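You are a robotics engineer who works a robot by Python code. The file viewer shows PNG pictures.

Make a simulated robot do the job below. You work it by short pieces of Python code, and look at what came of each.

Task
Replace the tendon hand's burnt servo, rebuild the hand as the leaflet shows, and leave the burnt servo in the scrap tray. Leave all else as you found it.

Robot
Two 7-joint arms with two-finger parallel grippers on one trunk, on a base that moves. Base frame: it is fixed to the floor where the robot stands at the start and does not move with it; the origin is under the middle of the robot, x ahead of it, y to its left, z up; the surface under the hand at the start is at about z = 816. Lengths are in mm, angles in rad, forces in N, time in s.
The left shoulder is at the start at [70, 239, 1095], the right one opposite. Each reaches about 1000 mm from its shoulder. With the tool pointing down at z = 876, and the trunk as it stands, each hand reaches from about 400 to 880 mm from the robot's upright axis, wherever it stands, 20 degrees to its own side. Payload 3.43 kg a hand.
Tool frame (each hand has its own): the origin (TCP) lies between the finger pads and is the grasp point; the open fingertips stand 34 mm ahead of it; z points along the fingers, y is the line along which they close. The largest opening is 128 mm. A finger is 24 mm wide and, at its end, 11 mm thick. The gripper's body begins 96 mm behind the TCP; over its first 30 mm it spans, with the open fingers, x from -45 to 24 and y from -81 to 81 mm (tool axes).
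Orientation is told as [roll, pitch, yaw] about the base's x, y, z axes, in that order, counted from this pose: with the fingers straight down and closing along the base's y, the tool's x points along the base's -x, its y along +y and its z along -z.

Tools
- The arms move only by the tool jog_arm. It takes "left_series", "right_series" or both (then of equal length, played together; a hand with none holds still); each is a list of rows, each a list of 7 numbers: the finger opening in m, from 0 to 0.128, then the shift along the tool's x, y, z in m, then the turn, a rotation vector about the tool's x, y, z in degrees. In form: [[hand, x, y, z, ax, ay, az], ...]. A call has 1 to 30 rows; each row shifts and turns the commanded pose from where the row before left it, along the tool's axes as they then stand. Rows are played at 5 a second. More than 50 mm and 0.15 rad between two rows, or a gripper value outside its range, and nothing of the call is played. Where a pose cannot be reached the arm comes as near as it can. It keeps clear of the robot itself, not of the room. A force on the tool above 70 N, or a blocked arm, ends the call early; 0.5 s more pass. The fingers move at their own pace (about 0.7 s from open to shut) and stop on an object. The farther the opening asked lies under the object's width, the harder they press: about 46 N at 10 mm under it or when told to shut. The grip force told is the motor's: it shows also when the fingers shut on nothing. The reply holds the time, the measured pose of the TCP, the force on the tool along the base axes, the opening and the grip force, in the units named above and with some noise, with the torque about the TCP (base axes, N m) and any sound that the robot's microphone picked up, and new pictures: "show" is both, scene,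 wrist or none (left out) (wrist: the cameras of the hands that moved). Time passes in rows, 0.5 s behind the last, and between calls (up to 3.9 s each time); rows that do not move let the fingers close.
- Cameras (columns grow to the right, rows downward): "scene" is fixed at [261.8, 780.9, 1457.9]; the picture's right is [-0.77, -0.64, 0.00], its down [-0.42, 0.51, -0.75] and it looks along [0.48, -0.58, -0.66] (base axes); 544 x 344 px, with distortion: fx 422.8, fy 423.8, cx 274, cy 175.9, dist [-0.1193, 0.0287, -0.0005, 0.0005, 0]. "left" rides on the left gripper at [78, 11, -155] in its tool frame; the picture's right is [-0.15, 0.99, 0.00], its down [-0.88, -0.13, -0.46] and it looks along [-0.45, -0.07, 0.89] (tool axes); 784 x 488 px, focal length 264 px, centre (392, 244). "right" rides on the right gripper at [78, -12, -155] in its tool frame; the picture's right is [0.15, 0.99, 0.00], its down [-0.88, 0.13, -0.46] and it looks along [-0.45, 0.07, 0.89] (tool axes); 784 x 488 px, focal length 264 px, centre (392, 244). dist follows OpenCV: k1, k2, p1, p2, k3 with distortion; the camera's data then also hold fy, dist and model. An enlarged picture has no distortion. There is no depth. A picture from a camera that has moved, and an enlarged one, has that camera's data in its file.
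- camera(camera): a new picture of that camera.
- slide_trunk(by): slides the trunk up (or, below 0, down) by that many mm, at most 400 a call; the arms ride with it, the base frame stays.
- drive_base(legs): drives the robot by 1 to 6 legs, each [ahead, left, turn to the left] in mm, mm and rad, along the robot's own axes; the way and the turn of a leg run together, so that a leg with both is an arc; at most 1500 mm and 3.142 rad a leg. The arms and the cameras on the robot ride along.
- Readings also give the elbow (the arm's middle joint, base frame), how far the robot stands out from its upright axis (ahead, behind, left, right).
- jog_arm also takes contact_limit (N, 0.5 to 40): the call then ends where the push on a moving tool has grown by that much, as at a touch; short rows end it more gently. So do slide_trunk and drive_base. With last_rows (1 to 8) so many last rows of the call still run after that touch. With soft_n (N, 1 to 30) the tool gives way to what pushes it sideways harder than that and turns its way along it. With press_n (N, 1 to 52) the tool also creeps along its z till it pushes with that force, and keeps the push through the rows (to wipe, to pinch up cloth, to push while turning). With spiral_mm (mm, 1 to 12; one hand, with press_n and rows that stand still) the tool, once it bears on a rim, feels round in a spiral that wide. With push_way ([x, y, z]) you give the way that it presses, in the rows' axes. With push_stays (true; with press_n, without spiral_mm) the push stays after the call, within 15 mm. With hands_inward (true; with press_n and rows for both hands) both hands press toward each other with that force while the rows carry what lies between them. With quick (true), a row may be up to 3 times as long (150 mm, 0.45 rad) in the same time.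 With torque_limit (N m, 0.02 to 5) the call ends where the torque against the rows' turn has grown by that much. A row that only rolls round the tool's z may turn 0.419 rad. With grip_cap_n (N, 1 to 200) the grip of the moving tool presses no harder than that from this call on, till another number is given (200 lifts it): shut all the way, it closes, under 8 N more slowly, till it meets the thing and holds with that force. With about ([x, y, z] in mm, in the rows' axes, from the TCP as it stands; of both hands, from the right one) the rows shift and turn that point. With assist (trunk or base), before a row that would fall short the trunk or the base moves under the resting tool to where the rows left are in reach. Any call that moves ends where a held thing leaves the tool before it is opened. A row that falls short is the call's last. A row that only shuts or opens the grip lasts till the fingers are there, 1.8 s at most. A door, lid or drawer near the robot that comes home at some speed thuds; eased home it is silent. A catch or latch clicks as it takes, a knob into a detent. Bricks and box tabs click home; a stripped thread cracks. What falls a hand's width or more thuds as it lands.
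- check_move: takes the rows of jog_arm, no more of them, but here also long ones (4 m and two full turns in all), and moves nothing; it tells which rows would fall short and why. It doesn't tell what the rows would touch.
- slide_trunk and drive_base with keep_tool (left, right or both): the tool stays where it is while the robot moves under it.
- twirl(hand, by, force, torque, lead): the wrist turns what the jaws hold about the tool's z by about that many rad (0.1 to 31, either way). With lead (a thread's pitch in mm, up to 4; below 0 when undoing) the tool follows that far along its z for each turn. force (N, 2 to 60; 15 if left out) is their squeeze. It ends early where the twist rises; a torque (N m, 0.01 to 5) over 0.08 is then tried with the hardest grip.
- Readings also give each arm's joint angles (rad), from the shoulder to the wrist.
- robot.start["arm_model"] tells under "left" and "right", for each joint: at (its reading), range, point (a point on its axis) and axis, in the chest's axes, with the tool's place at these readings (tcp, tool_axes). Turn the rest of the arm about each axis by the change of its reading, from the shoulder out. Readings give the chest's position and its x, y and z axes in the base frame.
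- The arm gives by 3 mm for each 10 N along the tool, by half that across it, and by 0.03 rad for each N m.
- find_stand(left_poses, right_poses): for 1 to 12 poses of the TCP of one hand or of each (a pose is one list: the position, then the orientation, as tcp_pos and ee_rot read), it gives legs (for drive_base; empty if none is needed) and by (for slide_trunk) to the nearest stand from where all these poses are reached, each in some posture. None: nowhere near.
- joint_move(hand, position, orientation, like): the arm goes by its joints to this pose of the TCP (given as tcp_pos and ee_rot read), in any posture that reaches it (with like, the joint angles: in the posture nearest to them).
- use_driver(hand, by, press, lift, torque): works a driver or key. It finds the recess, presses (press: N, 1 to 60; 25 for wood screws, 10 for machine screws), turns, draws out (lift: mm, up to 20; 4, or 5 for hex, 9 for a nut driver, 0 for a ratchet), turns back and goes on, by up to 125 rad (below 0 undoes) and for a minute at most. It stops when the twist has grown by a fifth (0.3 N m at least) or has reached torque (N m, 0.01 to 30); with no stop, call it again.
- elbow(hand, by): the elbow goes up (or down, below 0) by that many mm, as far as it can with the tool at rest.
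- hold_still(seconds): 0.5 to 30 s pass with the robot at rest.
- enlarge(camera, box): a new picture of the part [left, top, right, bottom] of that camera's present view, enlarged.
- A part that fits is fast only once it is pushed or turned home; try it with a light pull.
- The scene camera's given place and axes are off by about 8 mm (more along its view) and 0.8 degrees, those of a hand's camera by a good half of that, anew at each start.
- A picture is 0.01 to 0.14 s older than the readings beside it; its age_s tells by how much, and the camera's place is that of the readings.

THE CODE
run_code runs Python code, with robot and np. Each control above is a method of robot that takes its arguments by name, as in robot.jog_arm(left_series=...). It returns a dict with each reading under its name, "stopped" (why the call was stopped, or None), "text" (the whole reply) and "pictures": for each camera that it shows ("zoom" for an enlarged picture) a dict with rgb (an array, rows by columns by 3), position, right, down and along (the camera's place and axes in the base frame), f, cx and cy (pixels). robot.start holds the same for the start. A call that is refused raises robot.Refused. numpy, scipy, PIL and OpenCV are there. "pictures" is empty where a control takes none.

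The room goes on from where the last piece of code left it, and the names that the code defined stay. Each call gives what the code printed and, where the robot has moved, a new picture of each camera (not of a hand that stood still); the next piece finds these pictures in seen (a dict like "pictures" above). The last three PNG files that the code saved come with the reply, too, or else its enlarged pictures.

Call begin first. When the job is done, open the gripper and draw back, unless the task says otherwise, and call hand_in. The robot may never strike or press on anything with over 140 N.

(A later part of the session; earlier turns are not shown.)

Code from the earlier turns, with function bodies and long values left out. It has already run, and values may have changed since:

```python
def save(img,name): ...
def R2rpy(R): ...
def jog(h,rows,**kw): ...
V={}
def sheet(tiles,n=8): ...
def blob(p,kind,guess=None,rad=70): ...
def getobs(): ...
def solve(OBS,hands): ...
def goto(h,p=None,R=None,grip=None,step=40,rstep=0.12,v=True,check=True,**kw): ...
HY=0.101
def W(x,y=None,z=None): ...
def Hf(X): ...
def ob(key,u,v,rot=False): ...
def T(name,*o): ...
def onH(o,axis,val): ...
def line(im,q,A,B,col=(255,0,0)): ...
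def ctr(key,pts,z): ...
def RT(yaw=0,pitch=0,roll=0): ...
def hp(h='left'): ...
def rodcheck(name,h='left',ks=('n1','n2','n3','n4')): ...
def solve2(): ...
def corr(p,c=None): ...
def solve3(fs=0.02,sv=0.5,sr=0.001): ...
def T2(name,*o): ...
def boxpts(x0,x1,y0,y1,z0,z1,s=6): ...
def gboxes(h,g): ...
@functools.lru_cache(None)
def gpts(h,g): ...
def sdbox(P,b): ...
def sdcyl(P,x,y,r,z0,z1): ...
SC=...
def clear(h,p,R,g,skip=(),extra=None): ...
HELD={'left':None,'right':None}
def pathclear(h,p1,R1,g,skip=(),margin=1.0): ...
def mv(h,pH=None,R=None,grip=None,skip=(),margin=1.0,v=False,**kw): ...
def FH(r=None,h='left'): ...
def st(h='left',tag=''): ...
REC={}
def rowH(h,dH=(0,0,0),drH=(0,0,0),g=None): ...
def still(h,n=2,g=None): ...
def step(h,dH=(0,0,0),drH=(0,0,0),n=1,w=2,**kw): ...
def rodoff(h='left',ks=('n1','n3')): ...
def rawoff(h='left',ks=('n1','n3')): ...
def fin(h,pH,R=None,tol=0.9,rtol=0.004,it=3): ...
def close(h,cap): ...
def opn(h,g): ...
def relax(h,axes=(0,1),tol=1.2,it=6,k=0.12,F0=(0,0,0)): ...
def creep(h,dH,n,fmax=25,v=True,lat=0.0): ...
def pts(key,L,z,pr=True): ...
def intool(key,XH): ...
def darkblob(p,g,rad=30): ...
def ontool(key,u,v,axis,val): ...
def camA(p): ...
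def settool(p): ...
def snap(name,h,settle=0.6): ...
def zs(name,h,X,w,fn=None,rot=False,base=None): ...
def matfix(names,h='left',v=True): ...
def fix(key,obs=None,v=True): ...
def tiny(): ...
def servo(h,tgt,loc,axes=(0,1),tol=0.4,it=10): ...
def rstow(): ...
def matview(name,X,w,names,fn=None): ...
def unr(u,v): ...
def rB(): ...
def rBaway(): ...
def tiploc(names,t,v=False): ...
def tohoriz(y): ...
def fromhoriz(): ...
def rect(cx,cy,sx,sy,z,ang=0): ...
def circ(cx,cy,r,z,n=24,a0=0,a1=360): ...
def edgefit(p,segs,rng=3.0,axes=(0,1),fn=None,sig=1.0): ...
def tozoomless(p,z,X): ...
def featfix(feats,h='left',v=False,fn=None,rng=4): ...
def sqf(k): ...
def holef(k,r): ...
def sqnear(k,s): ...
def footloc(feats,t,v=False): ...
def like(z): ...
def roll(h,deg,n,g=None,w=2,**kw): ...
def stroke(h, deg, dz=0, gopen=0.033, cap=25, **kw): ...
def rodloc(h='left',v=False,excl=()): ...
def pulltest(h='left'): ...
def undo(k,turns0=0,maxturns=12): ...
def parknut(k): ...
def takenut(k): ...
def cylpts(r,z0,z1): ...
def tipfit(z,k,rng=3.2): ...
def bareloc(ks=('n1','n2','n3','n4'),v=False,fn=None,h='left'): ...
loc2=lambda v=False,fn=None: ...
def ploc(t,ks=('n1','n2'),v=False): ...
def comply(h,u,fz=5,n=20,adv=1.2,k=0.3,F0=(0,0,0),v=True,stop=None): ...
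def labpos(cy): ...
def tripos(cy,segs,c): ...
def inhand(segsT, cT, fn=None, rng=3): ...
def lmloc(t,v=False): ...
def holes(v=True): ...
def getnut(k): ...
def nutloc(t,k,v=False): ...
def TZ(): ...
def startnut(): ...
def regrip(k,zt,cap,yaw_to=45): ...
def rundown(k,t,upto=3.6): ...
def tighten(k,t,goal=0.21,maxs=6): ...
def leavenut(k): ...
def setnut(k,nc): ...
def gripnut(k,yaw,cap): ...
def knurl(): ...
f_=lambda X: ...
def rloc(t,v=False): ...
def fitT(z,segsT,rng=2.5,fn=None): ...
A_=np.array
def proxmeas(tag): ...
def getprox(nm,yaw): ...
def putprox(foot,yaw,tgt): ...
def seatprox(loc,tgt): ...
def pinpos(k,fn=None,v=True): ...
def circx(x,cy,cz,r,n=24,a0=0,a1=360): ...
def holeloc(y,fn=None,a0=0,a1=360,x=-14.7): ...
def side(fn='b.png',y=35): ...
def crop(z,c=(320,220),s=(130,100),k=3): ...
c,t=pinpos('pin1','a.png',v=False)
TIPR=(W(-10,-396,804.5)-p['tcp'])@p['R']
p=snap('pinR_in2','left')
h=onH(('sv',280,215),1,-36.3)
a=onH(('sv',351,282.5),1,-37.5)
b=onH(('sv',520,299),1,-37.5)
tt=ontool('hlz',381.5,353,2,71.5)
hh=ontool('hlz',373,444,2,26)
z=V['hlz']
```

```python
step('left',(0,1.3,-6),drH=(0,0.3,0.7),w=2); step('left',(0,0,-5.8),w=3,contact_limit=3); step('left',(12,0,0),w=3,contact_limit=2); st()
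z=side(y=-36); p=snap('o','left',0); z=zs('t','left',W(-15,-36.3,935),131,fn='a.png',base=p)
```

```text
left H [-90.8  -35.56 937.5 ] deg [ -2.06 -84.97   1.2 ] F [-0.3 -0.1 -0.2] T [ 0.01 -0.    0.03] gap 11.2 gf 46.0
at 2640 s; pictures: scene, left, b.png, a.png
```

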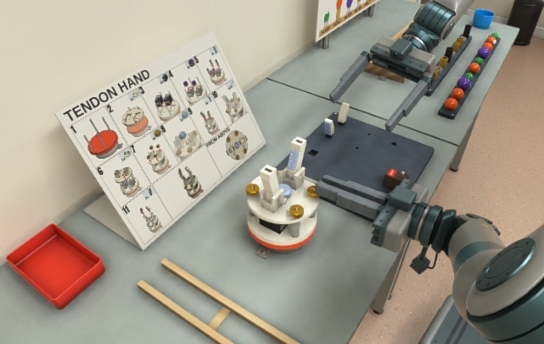

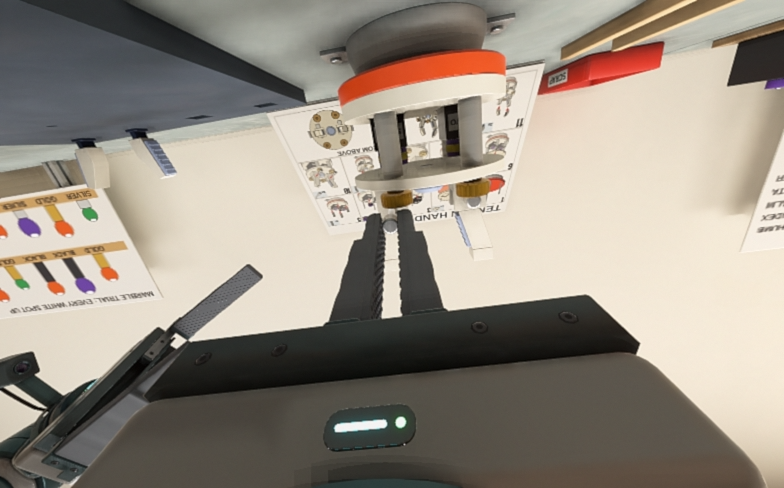

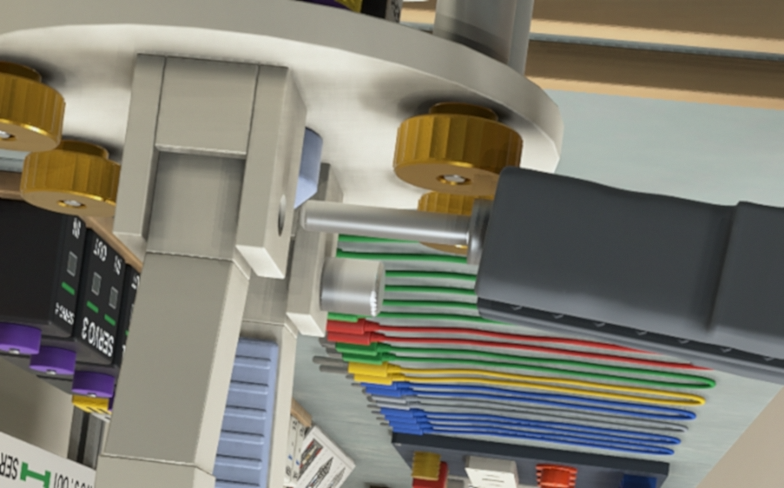

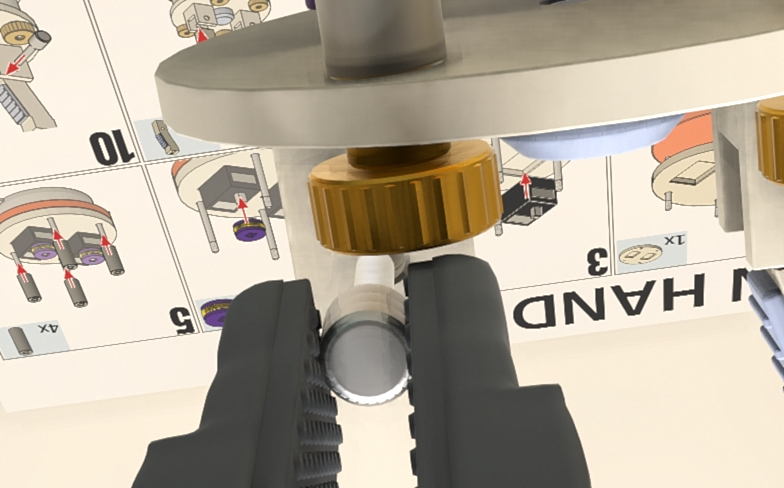

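```python
step('left',(0,0.7,0.3),w=2)
comply('left',(1,0,0),fz=4,n=11,adv=1.2,k=0.25)
if abs(FH()[0])<2.5: comply('left',(1,0,0),fz=7,n=26,adv=1.6,k=0.2)
z=side(y=-36); p=snap('o','left',0); z=zs('t','left',W(-15,-36.3,935),131,fn='a.png',base=p)
```

```text
[-87.85 -35.15 938.4 ] [-0.1  0.5  0.2]  
[-86.53 -34.08 936.8 ] [ 0.2  0.2 -0.2]  
[-85.83 -35.06 938.1 ] [-0.1  0.  -0.3]  
[-83.96 -34.44 938.2 ] [-0.  -0.2 -0.5]  
[-82.76 -34.56 937.5 ] [-0.1 -0.2 -0. ]  
[-82.09 -34.83 938.3 ] [-0.3 -1.   0.8]  
[-80.15 -34.63 938.1 ] [-0.   0.1  0.8]  
[-79.59 -34.98 938.  ] [-0.1 -0.1  0. ]  
[-78.35 -34.71 938.5 ] [-0.7  0.5 -0.1]  
[-78.2  -34.22 938.  ] [-0.1  0.1  0.1]  
[-74.87 -34.06 937.3 ] [ 0.2 -0.3  0.2]  
[-72.31 -34.62 938.  ] [ 0.1 -0.5 -0.2]  
[-72.45 -35.   939.9 ] [ 0.1  0.2 -0.5]  
[-70.89 -34.46 938.5 ] [0.3 0.2 0.1]  
[-69.39 -35.52 938.1 ] [0.  0.3 0.1]  
[-67.81 -34.77 937.1 ] [-0.5 -0.2  1.1]  
[-65.54 -35.2  937.4 ] [-0.   0.   1.8]  
[-64.28 -33.72 938.  ] [ 0.4 -0.1 -0.1]  
[-63.12 -36.15 938.7 ] [ 0.7  0.  -0.2]  
[-60.81 -34.17 939.1 ] [-0.2  0.1 -0.3]  
[-60.04 -34.55 938.9 ] [-0.3  0.  -0.2]  
[-58.59 -35.1  938.2 ] [-0.3  0.3  0.6]  
[-56.68 -35.09 938.  ] [-0.8  0.6  1.9]  
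[-55.88 -34.17 938.6 ] [-0.7 -0.1  1.6]  
[-53.68 -35.2  938.2 ] [ 0.5 -0.6 -0.4]  
[-51.88 -35.28 938.7 ] [-0.3  0.2 -1.2]  
[-52.11 -35.56 940.2 ] [-1.1  0.7 -2.2]  
[-52.11 -35.56 940.  ] [-6.1  0.1  0.1]  
[-52.11 -35.56 939.8 ] [-9.2  0.1  2.1]  
[-52.11 -35.56 939.7 ] [-8.3  0.7  1.3]  
[-52.1  -35.46 939.9 ] [-5.8 -0.4 -1. ]  
[-52.1  -35.46 939.9 ] [-5.  -0.8 -1.7]  
[-52.01 -35.57 939.8 ] [-7.2  0.3  0.2]  
[-52.01 -35.57 939.8 ] [-7.6  0.4  0.9]
at 2665 s; pictures: scene, left, b.png, a.png
```

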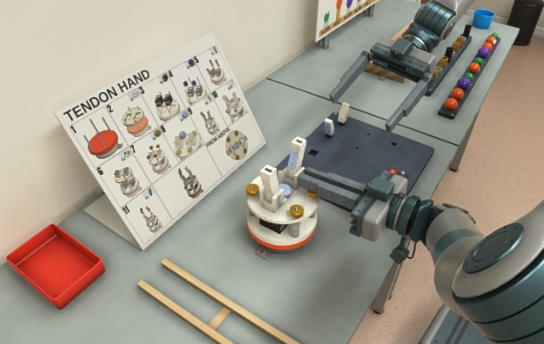

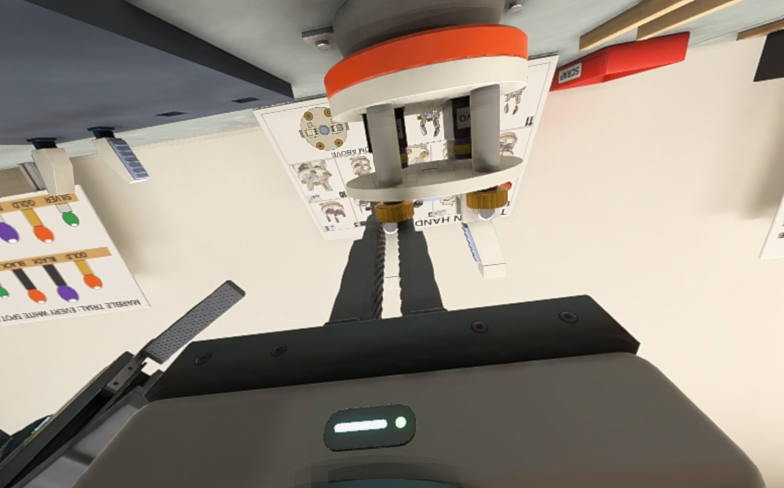

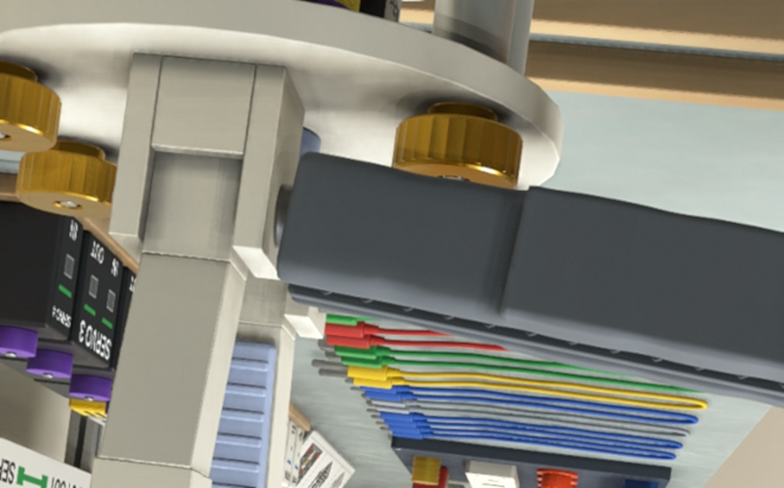

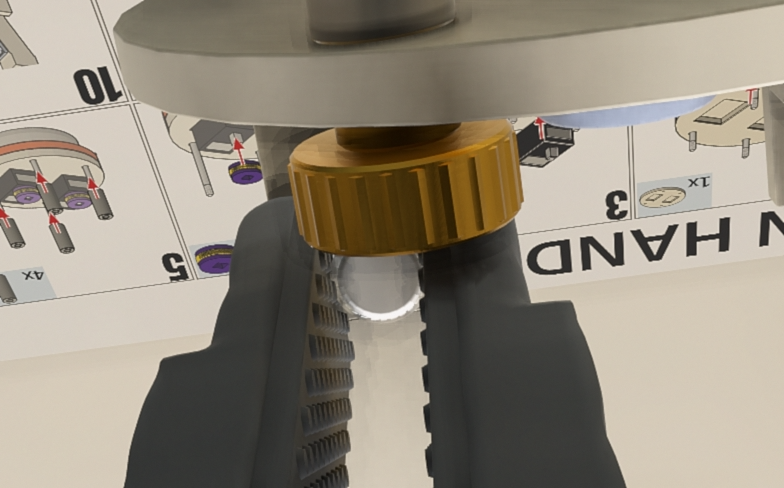

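```python
relax('left',(0,1,2),tol=1.0,k=0.15,F0=(-1.0,0,0)); opn('left',0.026); HELD['left']=None; st()
step('left',(-25,0,2),n=2,w=2,contact_limit=4); step('left',(-15,0,8),w=3); st()
SC['pinR']=('b',(-29.5,-15,-42.5,-30,926,940))
z0=side(None,-36)
jog('left',still('left',5,0.002))
mv('left',(-72,-35.8,941.5),RT(0,-85),v=True)
comply('left',(1,0,0),fz=6,n=14,adv=1.5,k=0.0,v=False); st()
step('left',(-20,0,3),w=3); step('left',(-20,0,10),w=3); st()
z1=side('b.png',-36)
save(np.hstack([crop(z0,(310,220)),crop(z1,(310,220))]),'a.png')
p=snap('o','left',0); z=zs('t','left',W(-15,0,935),220,fn='c.png',base=p,rot=True)
```

```text
relaxed 5 left H [-52.06 -35.06 940.  ] deg [ -2.23 -85.08   1.43] F [-1.1 -0.4 -0.1] T [-0.01  0.02  0.  ] gap 11.2 gf 45.9  
 left H [-52.33 -34.83 938.2 ] deg [ -2.92 -84.91   2.01] F [-0.  -0.   0.2] T [-0.02 -0.02 -0.01] gap 26.5 gf 0.0  
 left H [-90.   -37.55 947.1 ] deg [ -3.04 -84.91   2.06] F [-0.2  0.1 -0.3] T [-0.02  0.04 -0.02] gap 26.5 gf 0.0  
 left H [-73.2  -36.44 941.6 ] deg [  3.61 -84.91  -3.44] F [ 0.4  0.4 -0.7] T [-0.02  0.    0.03] gap 0.0 gf 30.9  
   clearance (5.2, 'n1')
 left H [-61.78 -34.78 942.  ] deg [  3.5  -84.97  -3.44] F [-5.5 -0.5  1.1] T [ 0.    0.02 -0.06] gap 0.0 gf 31.7  
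 left H [-101.73  -33.24  954.6 ] deg [  3.78 -84.74  -3.55] F [ 0.  -0.   0.3] T [ 0.01 -0.    0.01] gap 0.0 gf 31.9
at 2688 s; pictures: scene, left, b.png, a.png, c.png
```

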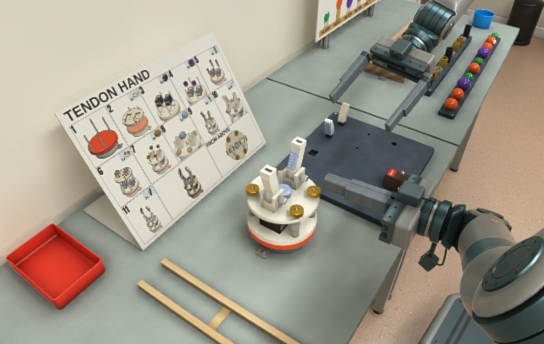

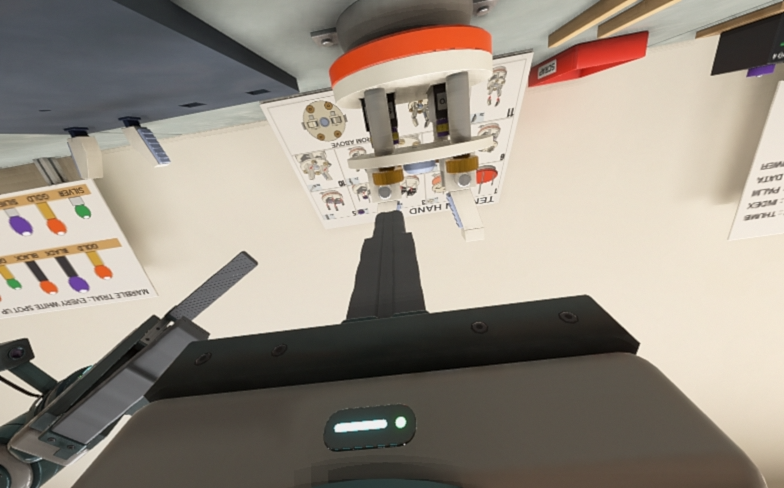

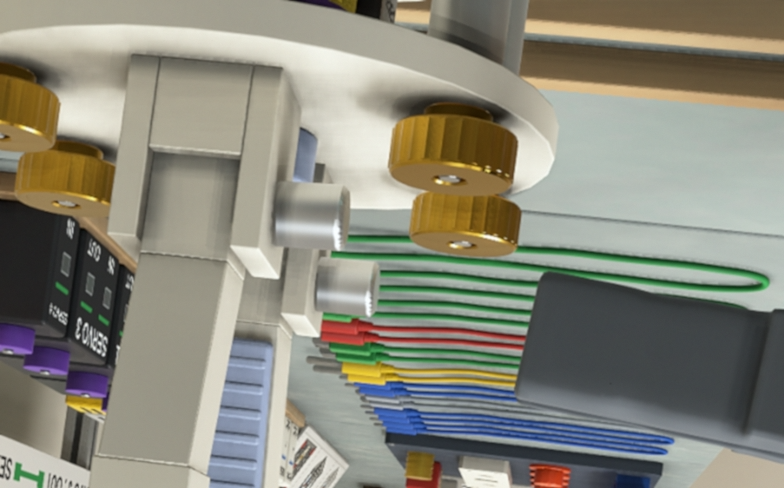

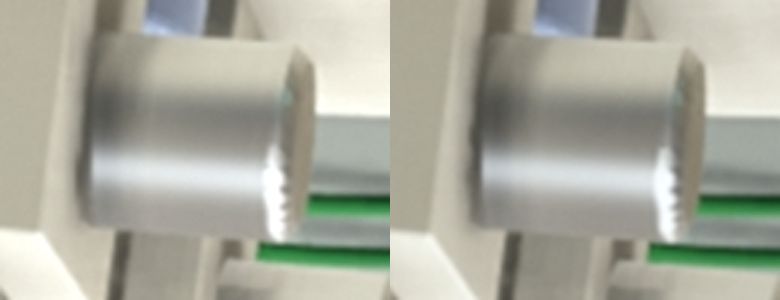

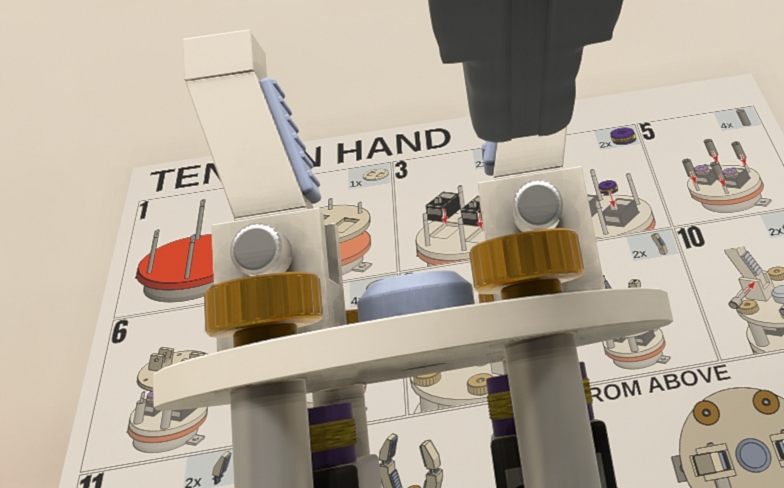

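```python
rBaway(); fromhoriz(); st()
for k in ['tipR_home','tipL_home']: print(k,Hf(REC[k][0]).round(2),np.degrees(R2rpy(REC[k][1])-[0,0,HY]).round(2))
for k in ['tipR_park','tipL_park']: print(k,Hf(REC[k][0][0]).round(2),np.degrees(R2rpy(REC[k][0][1])-[0,0,HY]).round(2),REC[k][1:])
save(V['tipL_g']['rgb'],'a.png'); save(V['sockR']['rgb'],'b.png'); save(V['tipR_parked']['rgb'],'c.png')
```

```text
left H [ -90.12 -169.61  991.5 ] deg [  0.06 -14.78   0.17] F [0.9 0.6 0. ] T [0.01 0.06 0.  ] gap 0.0 gf 31.6  
tipR_home [  -0.49  -46.92 1050.8 ] [ 0.11  0.29 90.07]
Traceback (most recent call last):
  File "code152", line 2, in <module>
    for k in ['tipR_home','tipL_home']: print(k,Hf(REC[k][0]).round(2),np.degrees(R2rpy(REC[k][1])-[0,0,HY]).round(2))
                                                ~~^^^^^^^^^^^
  File "code18", line 7, in Hf
    def Hf(X): return (np.array(X,float)-HC)@RH
                       ~~~~~~~~^^^^^^^^^
ValueError: setting an array element with a sequence. The requested array has an inhomogeneous shape after 2 dimensions. The detected shape was (2, 3) + inhomogeneous part.
at 2699 s; pictures: scene, right, left
```

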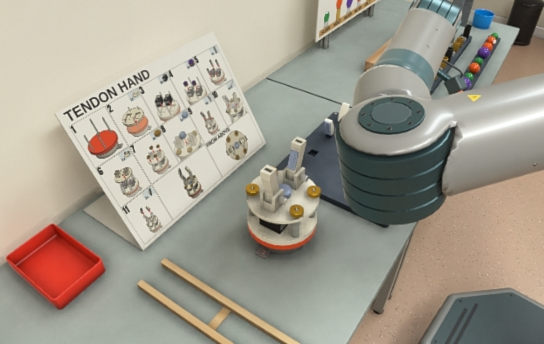

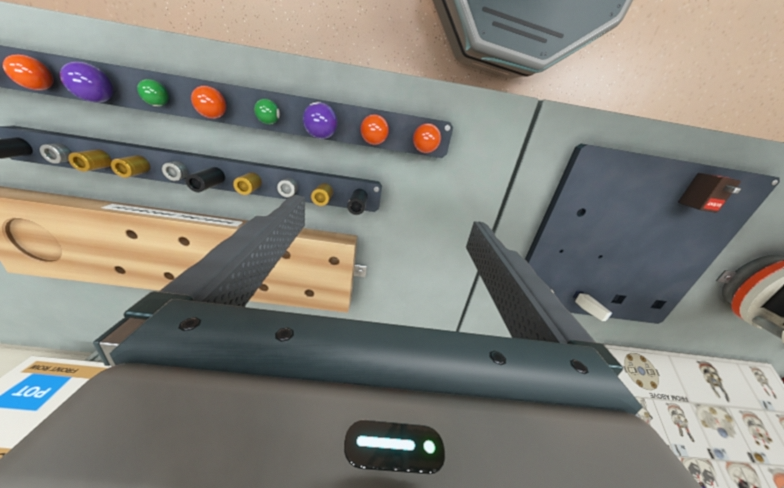

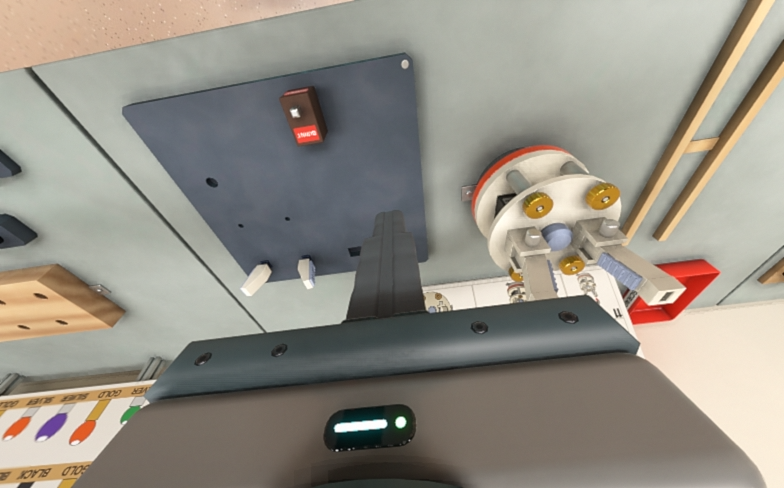

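```python
for k in ['tipR_home','tipL_home','tipR_park','tipL_park']: print(k,REC[k])
save(V['tipL_g']['rgb'],'a.png'); save(V['sockR']['rgb'],'b.png'); save(V['tipR_parked']['rgb'],'c.png')
```

```text
tipR_home (array([ 609. ,  274.7, 1050.8]), array([[ 0.102, -0.995, -0.001],
       [-0.995, -0.102, -0.005],
       [ 0.005,  0.002, -1.   ]]))
tipL_home ((array([ 600. ,  369.6, 1050.1]), array([[-0.1  ,  0.995,  0.   ],
       [ 0.995,  0.1  , -0.003],
       [-0.003,  0.   , -1.   ]])), array([  -0.082,   47.361, 1050.403]))
tipR_park ((array([708.8,   7. , 866.2]), array([[ 0.101, -0.995,  0.   ],
       [-0.995, -0.101, -0.003],
       [ 0.003,  0.   , -1.   ]])), array([  70.699, -324.759,  868.225]))
tipL_park ((array([714.5, -65.2, 864.5]), array([[-0.095,  0.996,  0.002],
       [ 0.996,  0.095, -0.002],
       [-0.002,  0.002, -1.   ]])), array([  69.744, -396.458,  866.227]))
at 2699 s; pictures: a.png, b.png, c.png
```

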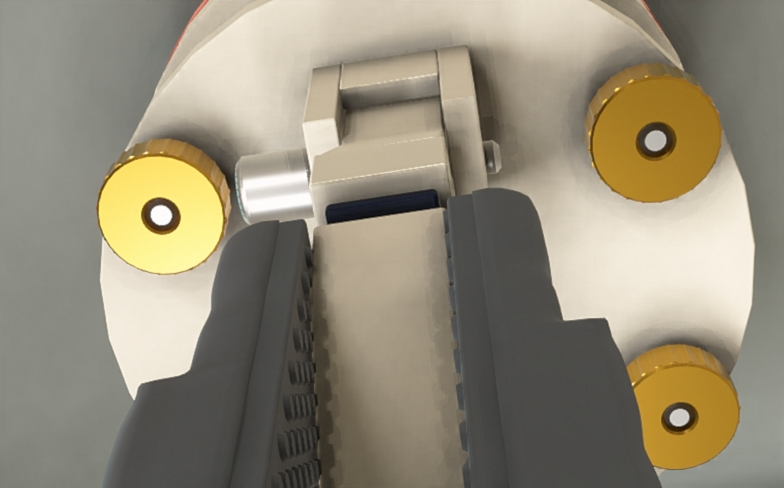

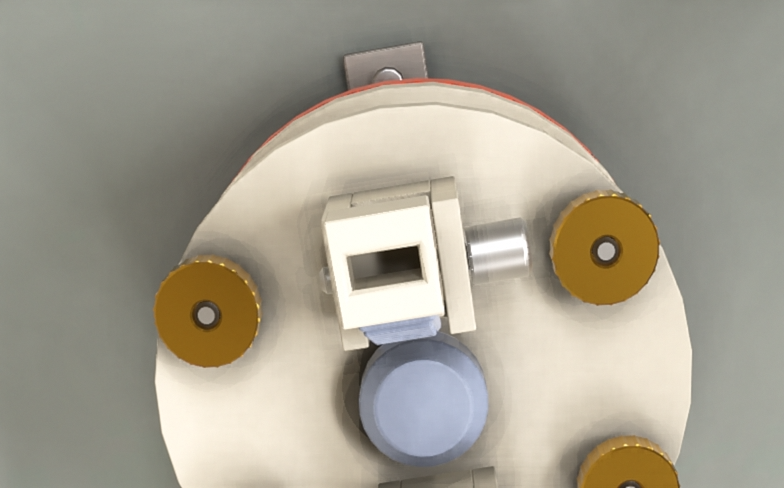

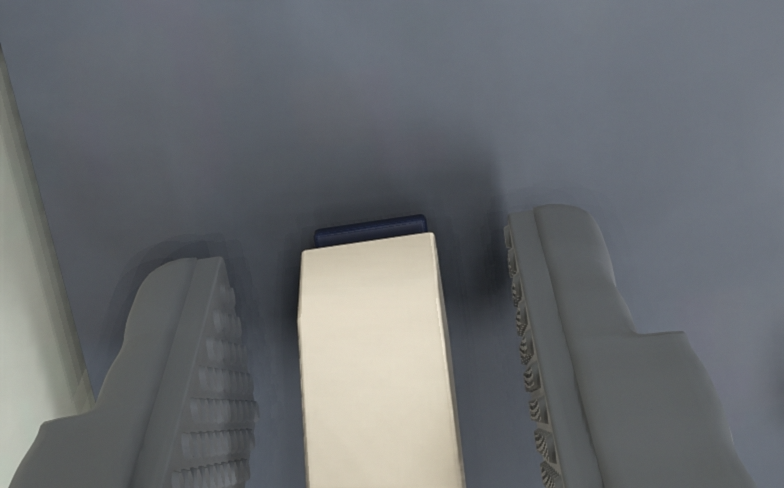

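```python
mv('left',(-70,-150,1080),RT(-30,0),grip=0.036); mv('left',(0,48,1085),RT(-90),v=True); fin('left',(0,47.5,1075),RT(-90),rtol=0.003)
def likeR(z): z.update({k:V['rl'][k] for k in('position','right','down','along')}); return settool(z)
def sock(y,fn=None):
    rodloc(v=True); z=zs('so','left',W(0,y,1000),131,base=V['rl']); likeR(z)
    out=[]
    for sx,sy in ((14.4,6.6),(15.6,7.8),(16.4,8.6)):
        d,q=edgefit(z,rect(0,y,sx,sy,999.8),3); out.append((q,sx,sy,d)); print(sx,sy,(d+[0,y,999.8]).round(2),round(q,2))
    q,sx,sy,d=max(out,key=lambda t:t[0]); edgefit(z,rect(0,y,sx,sy,999.8),3,fn=fn)
    return d+[0,y,999.8]
SL=sock(47.7,'a.png')
```

```text
left H [  -0.03   49.83 1091.4 ] deg [  0.29   0.23 -89.73] F [ 0.2 -0.6  0.3] T [0.   0.03 0.02] gap 36.0 gf 0.1  
   clearance (46.3, 'proxR')
fix rl 2 rms 0.00 true tcp [   0.05   46.35 1075.32] deg [ -0.24  -0.   -89.75]
14.4 6.6 [  0.12  47.52 999.8 ] 3.83
15.6 7.8 [  1.41  46.86 999.8 ] 2.61
16.4 8.6 [  1.86  46.47 999.8 ] 2.35
at 2706 s; pictures: scene, left, a.png
```

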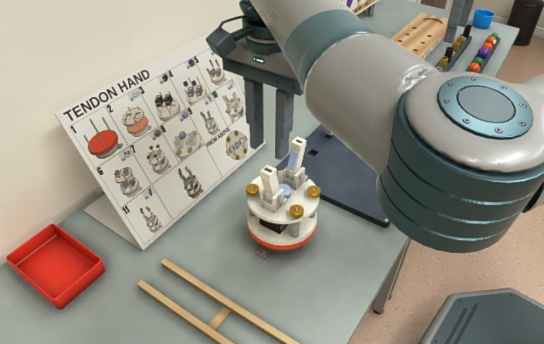

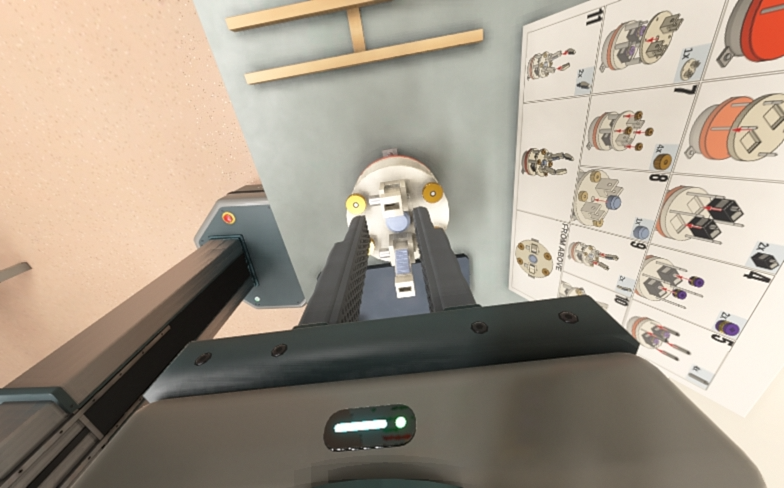

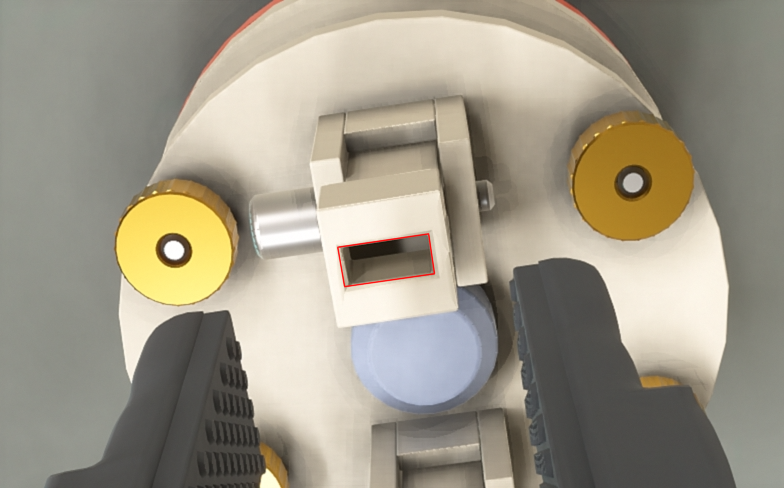

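```python
mv('left',(0,40,1090)); mv('left',(60,-300,1060),RT(-90)); mv('left',(70,-395,940),RT(-90),v=True); fin('left',(70,-395,915),RT(-90),rtol=0.003); st()
featfix([holef('padh',6.3),holef('pin1',3.5),holef('pin2',3.5),sqf('sq1'),sqf('sq2')],v=True)
z=zs('tmp','left',W(70,-396,850),160,fn='a.png',base=V['mf'])
```

```text
left H [  69.62 -394.56  939.2 ] deg [  0.     0.   -90.18] F [-0.  -1.1  0.1] T [ 0.04 -0.02  0.  ] gap 36.0 gf 0.1  
   clearance (31.3, 'tipLp')
 left H [  71.26 -395.23  914.8 ] deg [  0.11   0.17 -89.78] F [0.2 0.3 0.5] T [-0.   -0.01  0.  ] gap 36.0 gf 0.1  
  feat (-80, -396, 816.8) [-0.04 -0.1   0.  ] q 2.42
  feat (-10, -396, 816.8) [0.92 0.23 0.  ] q 5.15
  feat (-10, -326, 816.8) [1.07 0.11 0.  ] q 5.17
  feat (70, -246, 816.8) [0.98 0.08 0.  ] q 5.50
  feat (70, -166, 816.8) [-4.15 -4.15  0.  ] q nan
fix mf 4 rms 0.22 true tcp [  69.21 -396.98  915.45] deg [  0.42   0.2  -89.76]
at 2713 s; pictures: scene, left, a.png
```

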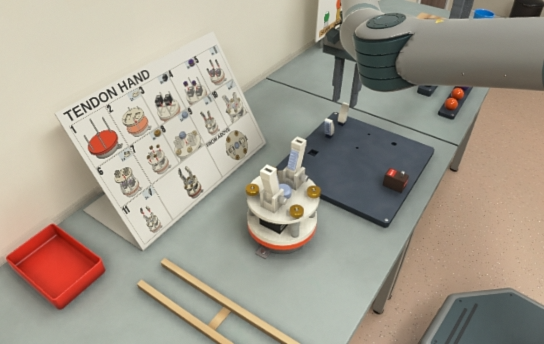

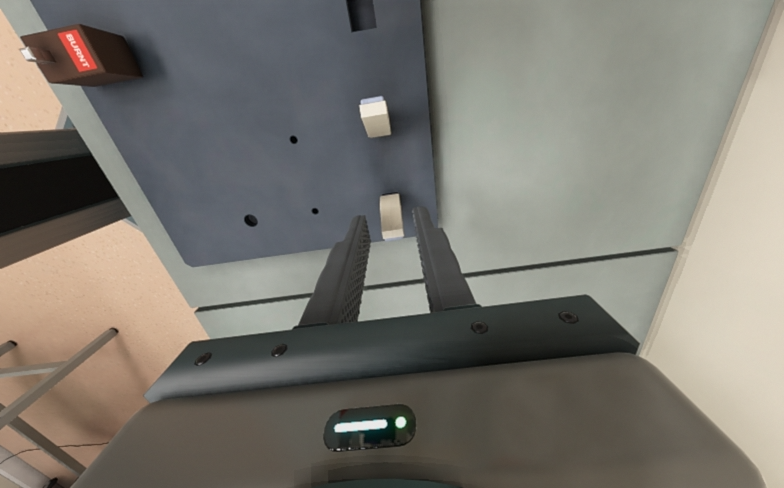

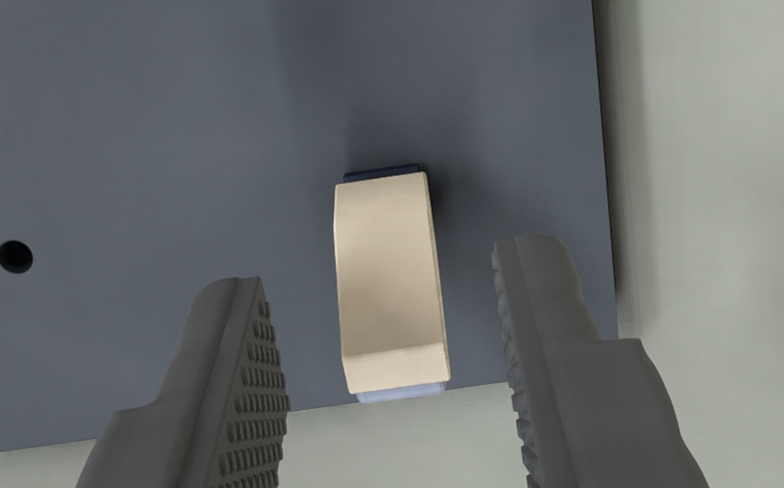

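```python
FT=[holef('pin1',3.5),holef('pin2',3.5)]
mloc=lambda v=False: featfix(FT,v=v)
mv('left',(71,-395,868),RT(-90),contact_limit=3,skip=('tipLp',)); st()
servo('left',(70,-396.6,866.6),mloc,axes=(0,1,2),tol=0.6); print(mloc(True)); st()
z=zs('tipL_o2','left',V['mf']['tcp']+V['mf']['R']@A_([5,0,40]),131,fn='a.png',base=V['mf'])
```

```text
left H [  71.19 -393.92  867.8 ] deg [ -0.11  -0.11 -90.07] F [-0.4 -0.1 -0.3] T [-0.04 -0.02  0.01] gap 36.0 gf 0.0  
servo 7 [-0.23 -0.11  0.  ]
  feat (-10, -396, 816.8) [1.4  1.22 0.  ] q 5.22
  feat (-10, -326, 816.8) [1.49 1.07 0.  ] q 5.01
fix mf 2 rms 0.01 true tcp [  70.23 -396.49  866.6 ] deg [ -0.06  -0.24 -90.03]
[  70.234 -396.494  866.597]
 left H [  70.28 -396.94  864.6 ] deg [ -0.    -0.17 -90.18] F [ 0.1  0.1 -0.1] T [0.01 0.01 0.03] gap 36.0 gf 0.0
at 2721 s; pictures: scene, left, a.png
```

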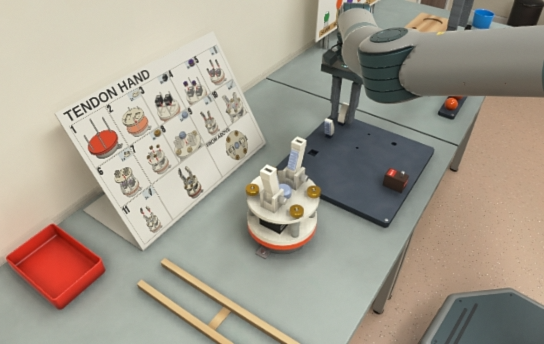

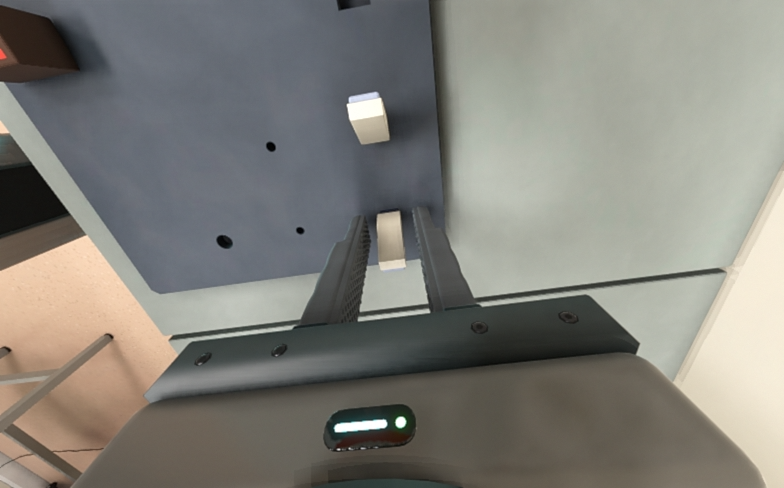

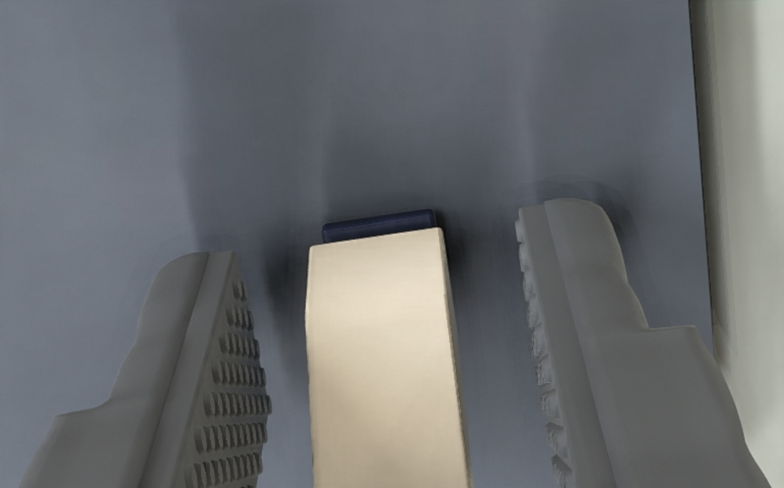

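```python
a=ontool('tipL_o2',323,226,2,49); b=ontool('tipL_o2',434,210,2,49); print(a.round(2),b.round(2))
a0=ontool('tipL_g',327,207,2,49.5); b0=ontool('tipL_g',438,191,2,49.5); print('orig',a0.round(2),b0.round(2))
yy=(a[1]+b[1])/2
if abs(yy)>0.6: step('left',(yy*0.8,0,0),w=3)
close('left',35); st(); relax('left',(0,1,2),tol=1.2,k=0.2); print(mloc(True)); p=V['mf']; PEGL=(W(70,-396,803.8)-p['tcp'])@p['R']; print('slot bottom in tool',PEGL.round(2))
creep('left',(0,0,3),6,fmax=8,lat=0.2,v=True); step('left',(0,0,25),w=3); st(); del SC['tipLp']
HELD['left']=boxpts(-16,12,-9,9,-8,64)
p=snap('tipL_in2','left'); z=zs('tipL_in2','left',p['tcp']+p['R']@A_([5,0,45]),131,fn='b.png',base=p)
```

```text
[ 7.98 -8.34 49.  ] [ 7.89  7.43 49.  ]
orig [ 7.42 -7.84 49.5 ] [ 7.33  7.9  49.5 ]
 left H [  70.53 -397.47  864.3 ] deg [ -0.11  -0.11 -90.18] F [-0.   0.4 -0.2] T [ 0.01 -0.01  0.04] gap 17.3 gf 32.9  
relaxed 0 left H [  70.53 -397.47  864.3 ] deg [ -0.11  -0.11 -90.18] F [-0.   0.4 -0.2] T [ 0.01 -0.01  0.04] gap 17.3 gf 32.9  
  feat (-10, -396, 816.8) [0.35 1.55 0.  ] q 5.31
  feat (-10, -326, 816.8) [0.5  0.95 0.  ] q 5.22
fix mf 2 rms 0.02 true tcp [  70.41 -397.02  866.2 ] deg [ -0.13  -0.1  -90.07]
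[  70.409 -397.02   866.196]
slot bottom in tool [ 1.13 -0.27 62.39]
[  70.88 -393.99  868.6 ] [ 0.2 -1.9 -0.7] 17.3  
[  71.39 -394.94  870.  ] [ 0.2 -3.6 -1.4] 17.3  
[  72.13 -395.52  873.  ] [-0.2 -3.2 -0.8] 17.3  
[  72.63 -395.57  877.3 ] [-0.1 -0.2 -0.2] 17.3  
[  71.4  -395.85  879.8 ] [-0.5  0.2  0.3] 17.3  
[  70.47 -396.05  882.3 ] [0.4 0.  0.1] 17.3  
 left H [  72.26 -396.24  910.  ] deg [ -0.23  -0.4  -90.18] F [-0.2 -0.  -0.1] T [0.02 0.03 0.02] gap 17.3 gf 33.0
at 2731 s; pictures: scene, left, b.png
```

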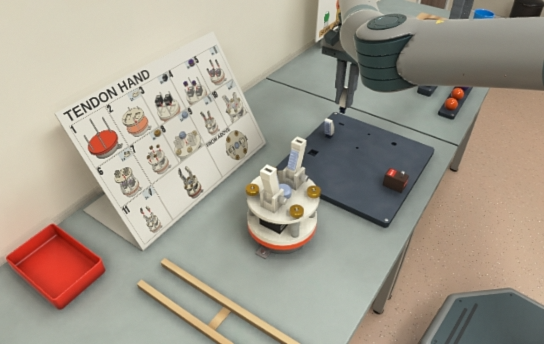

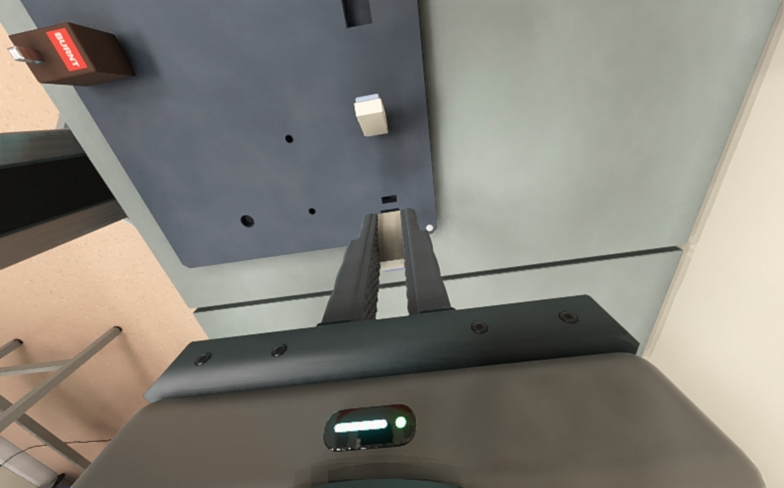

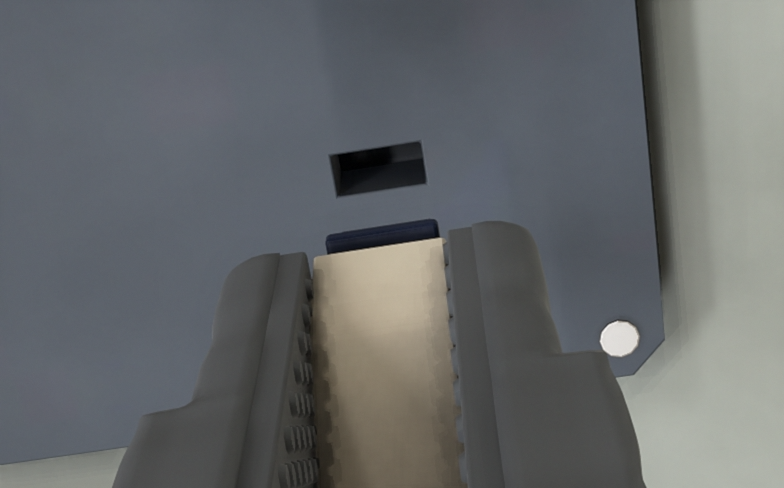

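```python
a=ontool('tipL_in2',327,236,2,49.5); b=ontool('tipL_in2',438,220,2,49.5); print(a.round(2),b.round(2))
print(ontool('tipL_in2',315,257,2,40).round(2),ontool('tipL_in2',443,238,2,40).round(2),'orig',ontool('tipL_g',315,227,2,40).round(2),ontool('tipL_g',443,208,2,40).round(2))
dx=(a[0]+b[0])/2-7.38; dy=(a[1]+b[1])/2-0.03
PEGL=A_([0.7+dx,dy,63]); print(PEGL)
mv('left',(70,-395,1000)); mv('left',(40,-200,1110)); mv('left',(0,47,1100),RT(-90),v=True); fin('left',(0,47,1075),RT(-90),rtol=0.003)
loc=lambda v=False: rloc(PEGL,v)
servo('left',SL,loc,tol=0.7); print(loc(True)); z=zs('tmp','left',W(0,47.5,1003),131,fn='a.png',base=V['rl'])
```

```text
[ 7.99 -7.79 49.5 ] [ 7.9   8.01 49.5 ]
[ 8.58 -8.95 40.  ] [ 8.57  8.56 40.  ] orig [ 8.18 -8.97 40.  ] [ 8.17  8.47 40.  ]
[ 1.269  0.084 63.   ]
 left H [   2.98   42.89 1098.6 ] deg [ -0.06   0.11 -90.3 ] F [ 0.1  0.4 -0.3] T [ 0.    0.03 -0.03] gap 17.3 gf 32.6  
   clearance (36.0, 'proxL')
servo 1 [ 0.34 -0.49 -0.  ]
fix rl 3 rms 0.01 true tcp [  -0.89   46.87 1076.43] deg [  0.54  -0.13 -89.71]
[  -0.221   48.005 1013.431]
at 2740 s; pictures: scene, left, a.png
```

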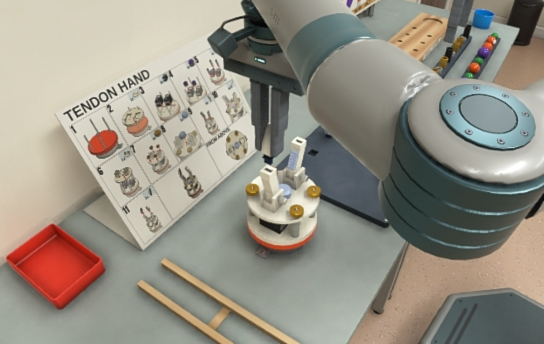

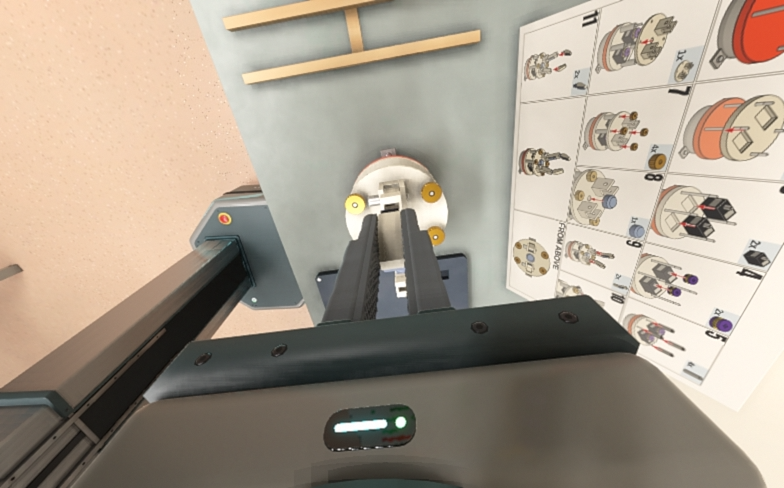

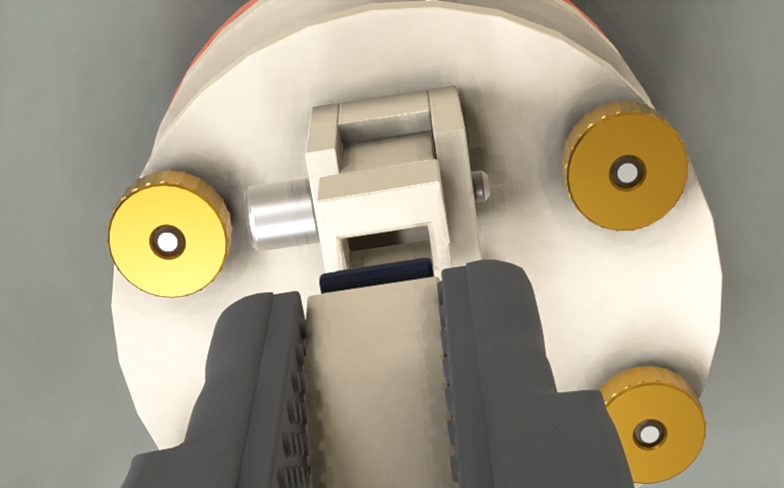

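```python
step('left',(0,0,-11),drH=(0.0,0.4,-0.25),w=3,contact_limit=2)
servo('left',SL,loc,tol=0.3); print(loc(True))
comply('left',(0,0,-1),fz=3.5,n=12,adv=1.3,F0=(0,0,-0.1)); print(loc(True))
z=zs('tmp','left',W(0,47.5,1003),131,fn='a.png',base=V['rl'])
```

```text
servo 9 [ 0.17 -0.04 -0.  ]
fix rl 3 rms 0.00 true tcp [   0.12   46.59 1065.65] deg [ -0.23  -0.26 -90.08]
[  -0.047   47.569 1002.641]
[   0.46   45.76 1063.9 ] [-0.1 -0.3 -0.6]  
[   0.7    46.13 1063.5 ] [0.1 0.1 0. ]  
[  -0.47   46.45 1061.8 ] [ 0.3  0.1 -0.5]  
[  -0.4    47.15 1060.3 ] [-0.1  0.2 -0.3]  
[   1.67   46.74 1059.5 ] [-0.1  0.2  0. ]  
[   1.42   47.27 1059.  ] [-0.3 -0.   1.5]  
[   0.3    48.08 1059.6 ] [ 0.5 -0.3  2.4]  
[  -0.62   47.98 1059.3 ] [0.2 0.2 1.7]  
[  -0.33   47.85 1059.  ] [ 0.7 -0.1  2. ]  
[  -0.34   47.75 1058.9 ] [ 0.4 -0.1  2.5]  
[   0.89   46.01 1057.7 ] [-0.1  0.3  3.5]  
fix rl 3 rms 0.01 true tcp [   0.58   46.47 1058.38] deg [ -0.18  -0.14 -90.09]
[  0.462  47.585 995.374]
at 2755 s; pictures: scene, left, a.png
```

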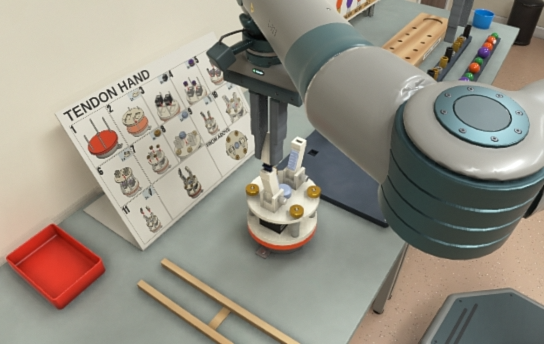

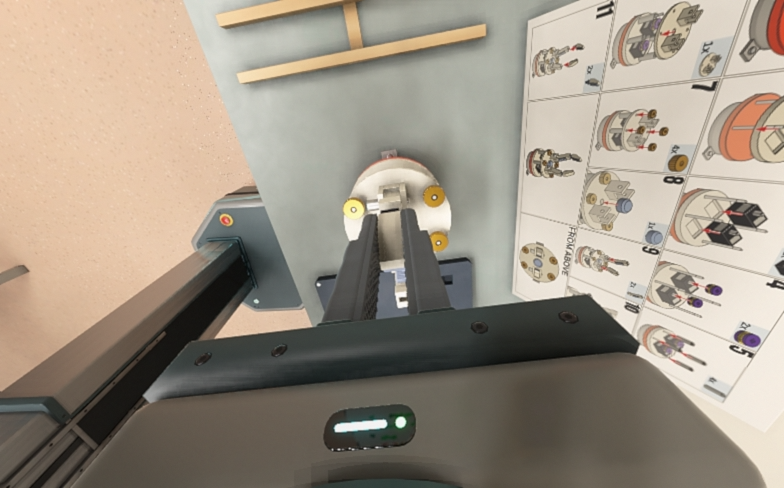

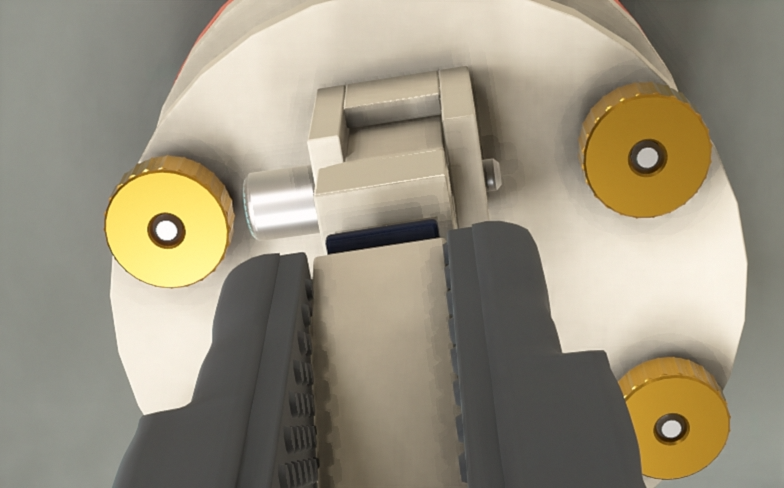

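```python
comply('left',(0,0,-1),fz=16,n=20,adv=1.3,k=0.2,F0=(0,0,-0.1)); print(loc(True)); st()
z=zs('tmp','left',W(0,47.5,1003),131,fn='a.png',base=V['rl'])
```

```text
[   1.18   45.88 1057.3 ] [-0.   0.3  4.1]  
[   1.49   46.96 1055.3 ] [-0.2  0.3  3.7]  
[   1.65   46.54 1054.8 ] [-0.   0.4  4.4]  
[   0.22   46.38 1053.5 ] [0.5 0.4 7.1]  
[   0.36   46.77 1053.2 ] [-0.   0.6  7.7]  
[   0.76   46.73 1054.  ] [-0.   0.5  9.3]  
[   0.99   47.01 1053.8 ] [-0.2  0.8 10.5]  
[   1.83   47.33 1049.3 ] [-0.3 -0.   9.8] ['heard: snap'] 
[   0.76   46.73 1050.2 ] [-0.4  0.3  9.1]  
[   1.17   45.78 1048.7 ] [-0.1  1.  11.6]  
[   1.38   45.86 1048.6 ] [-0.2  0.4 14.2]  
fix rl 3 rms 0.01 true tcp [   0.46   46.41 1049.72] deg [  0.11  -0.07 -90.04]
[  0.659  47.6   986.717]
 left H [   1.38   45.86 1048.6 ] deg [ -0.06  -0.06 -90.07] F [-0.2  0.4 14.1] T [ 0.02 -0.   -0.01] gap 17.3 gf 32.5
at 2763 s; pictures: scene, left, a.png
```

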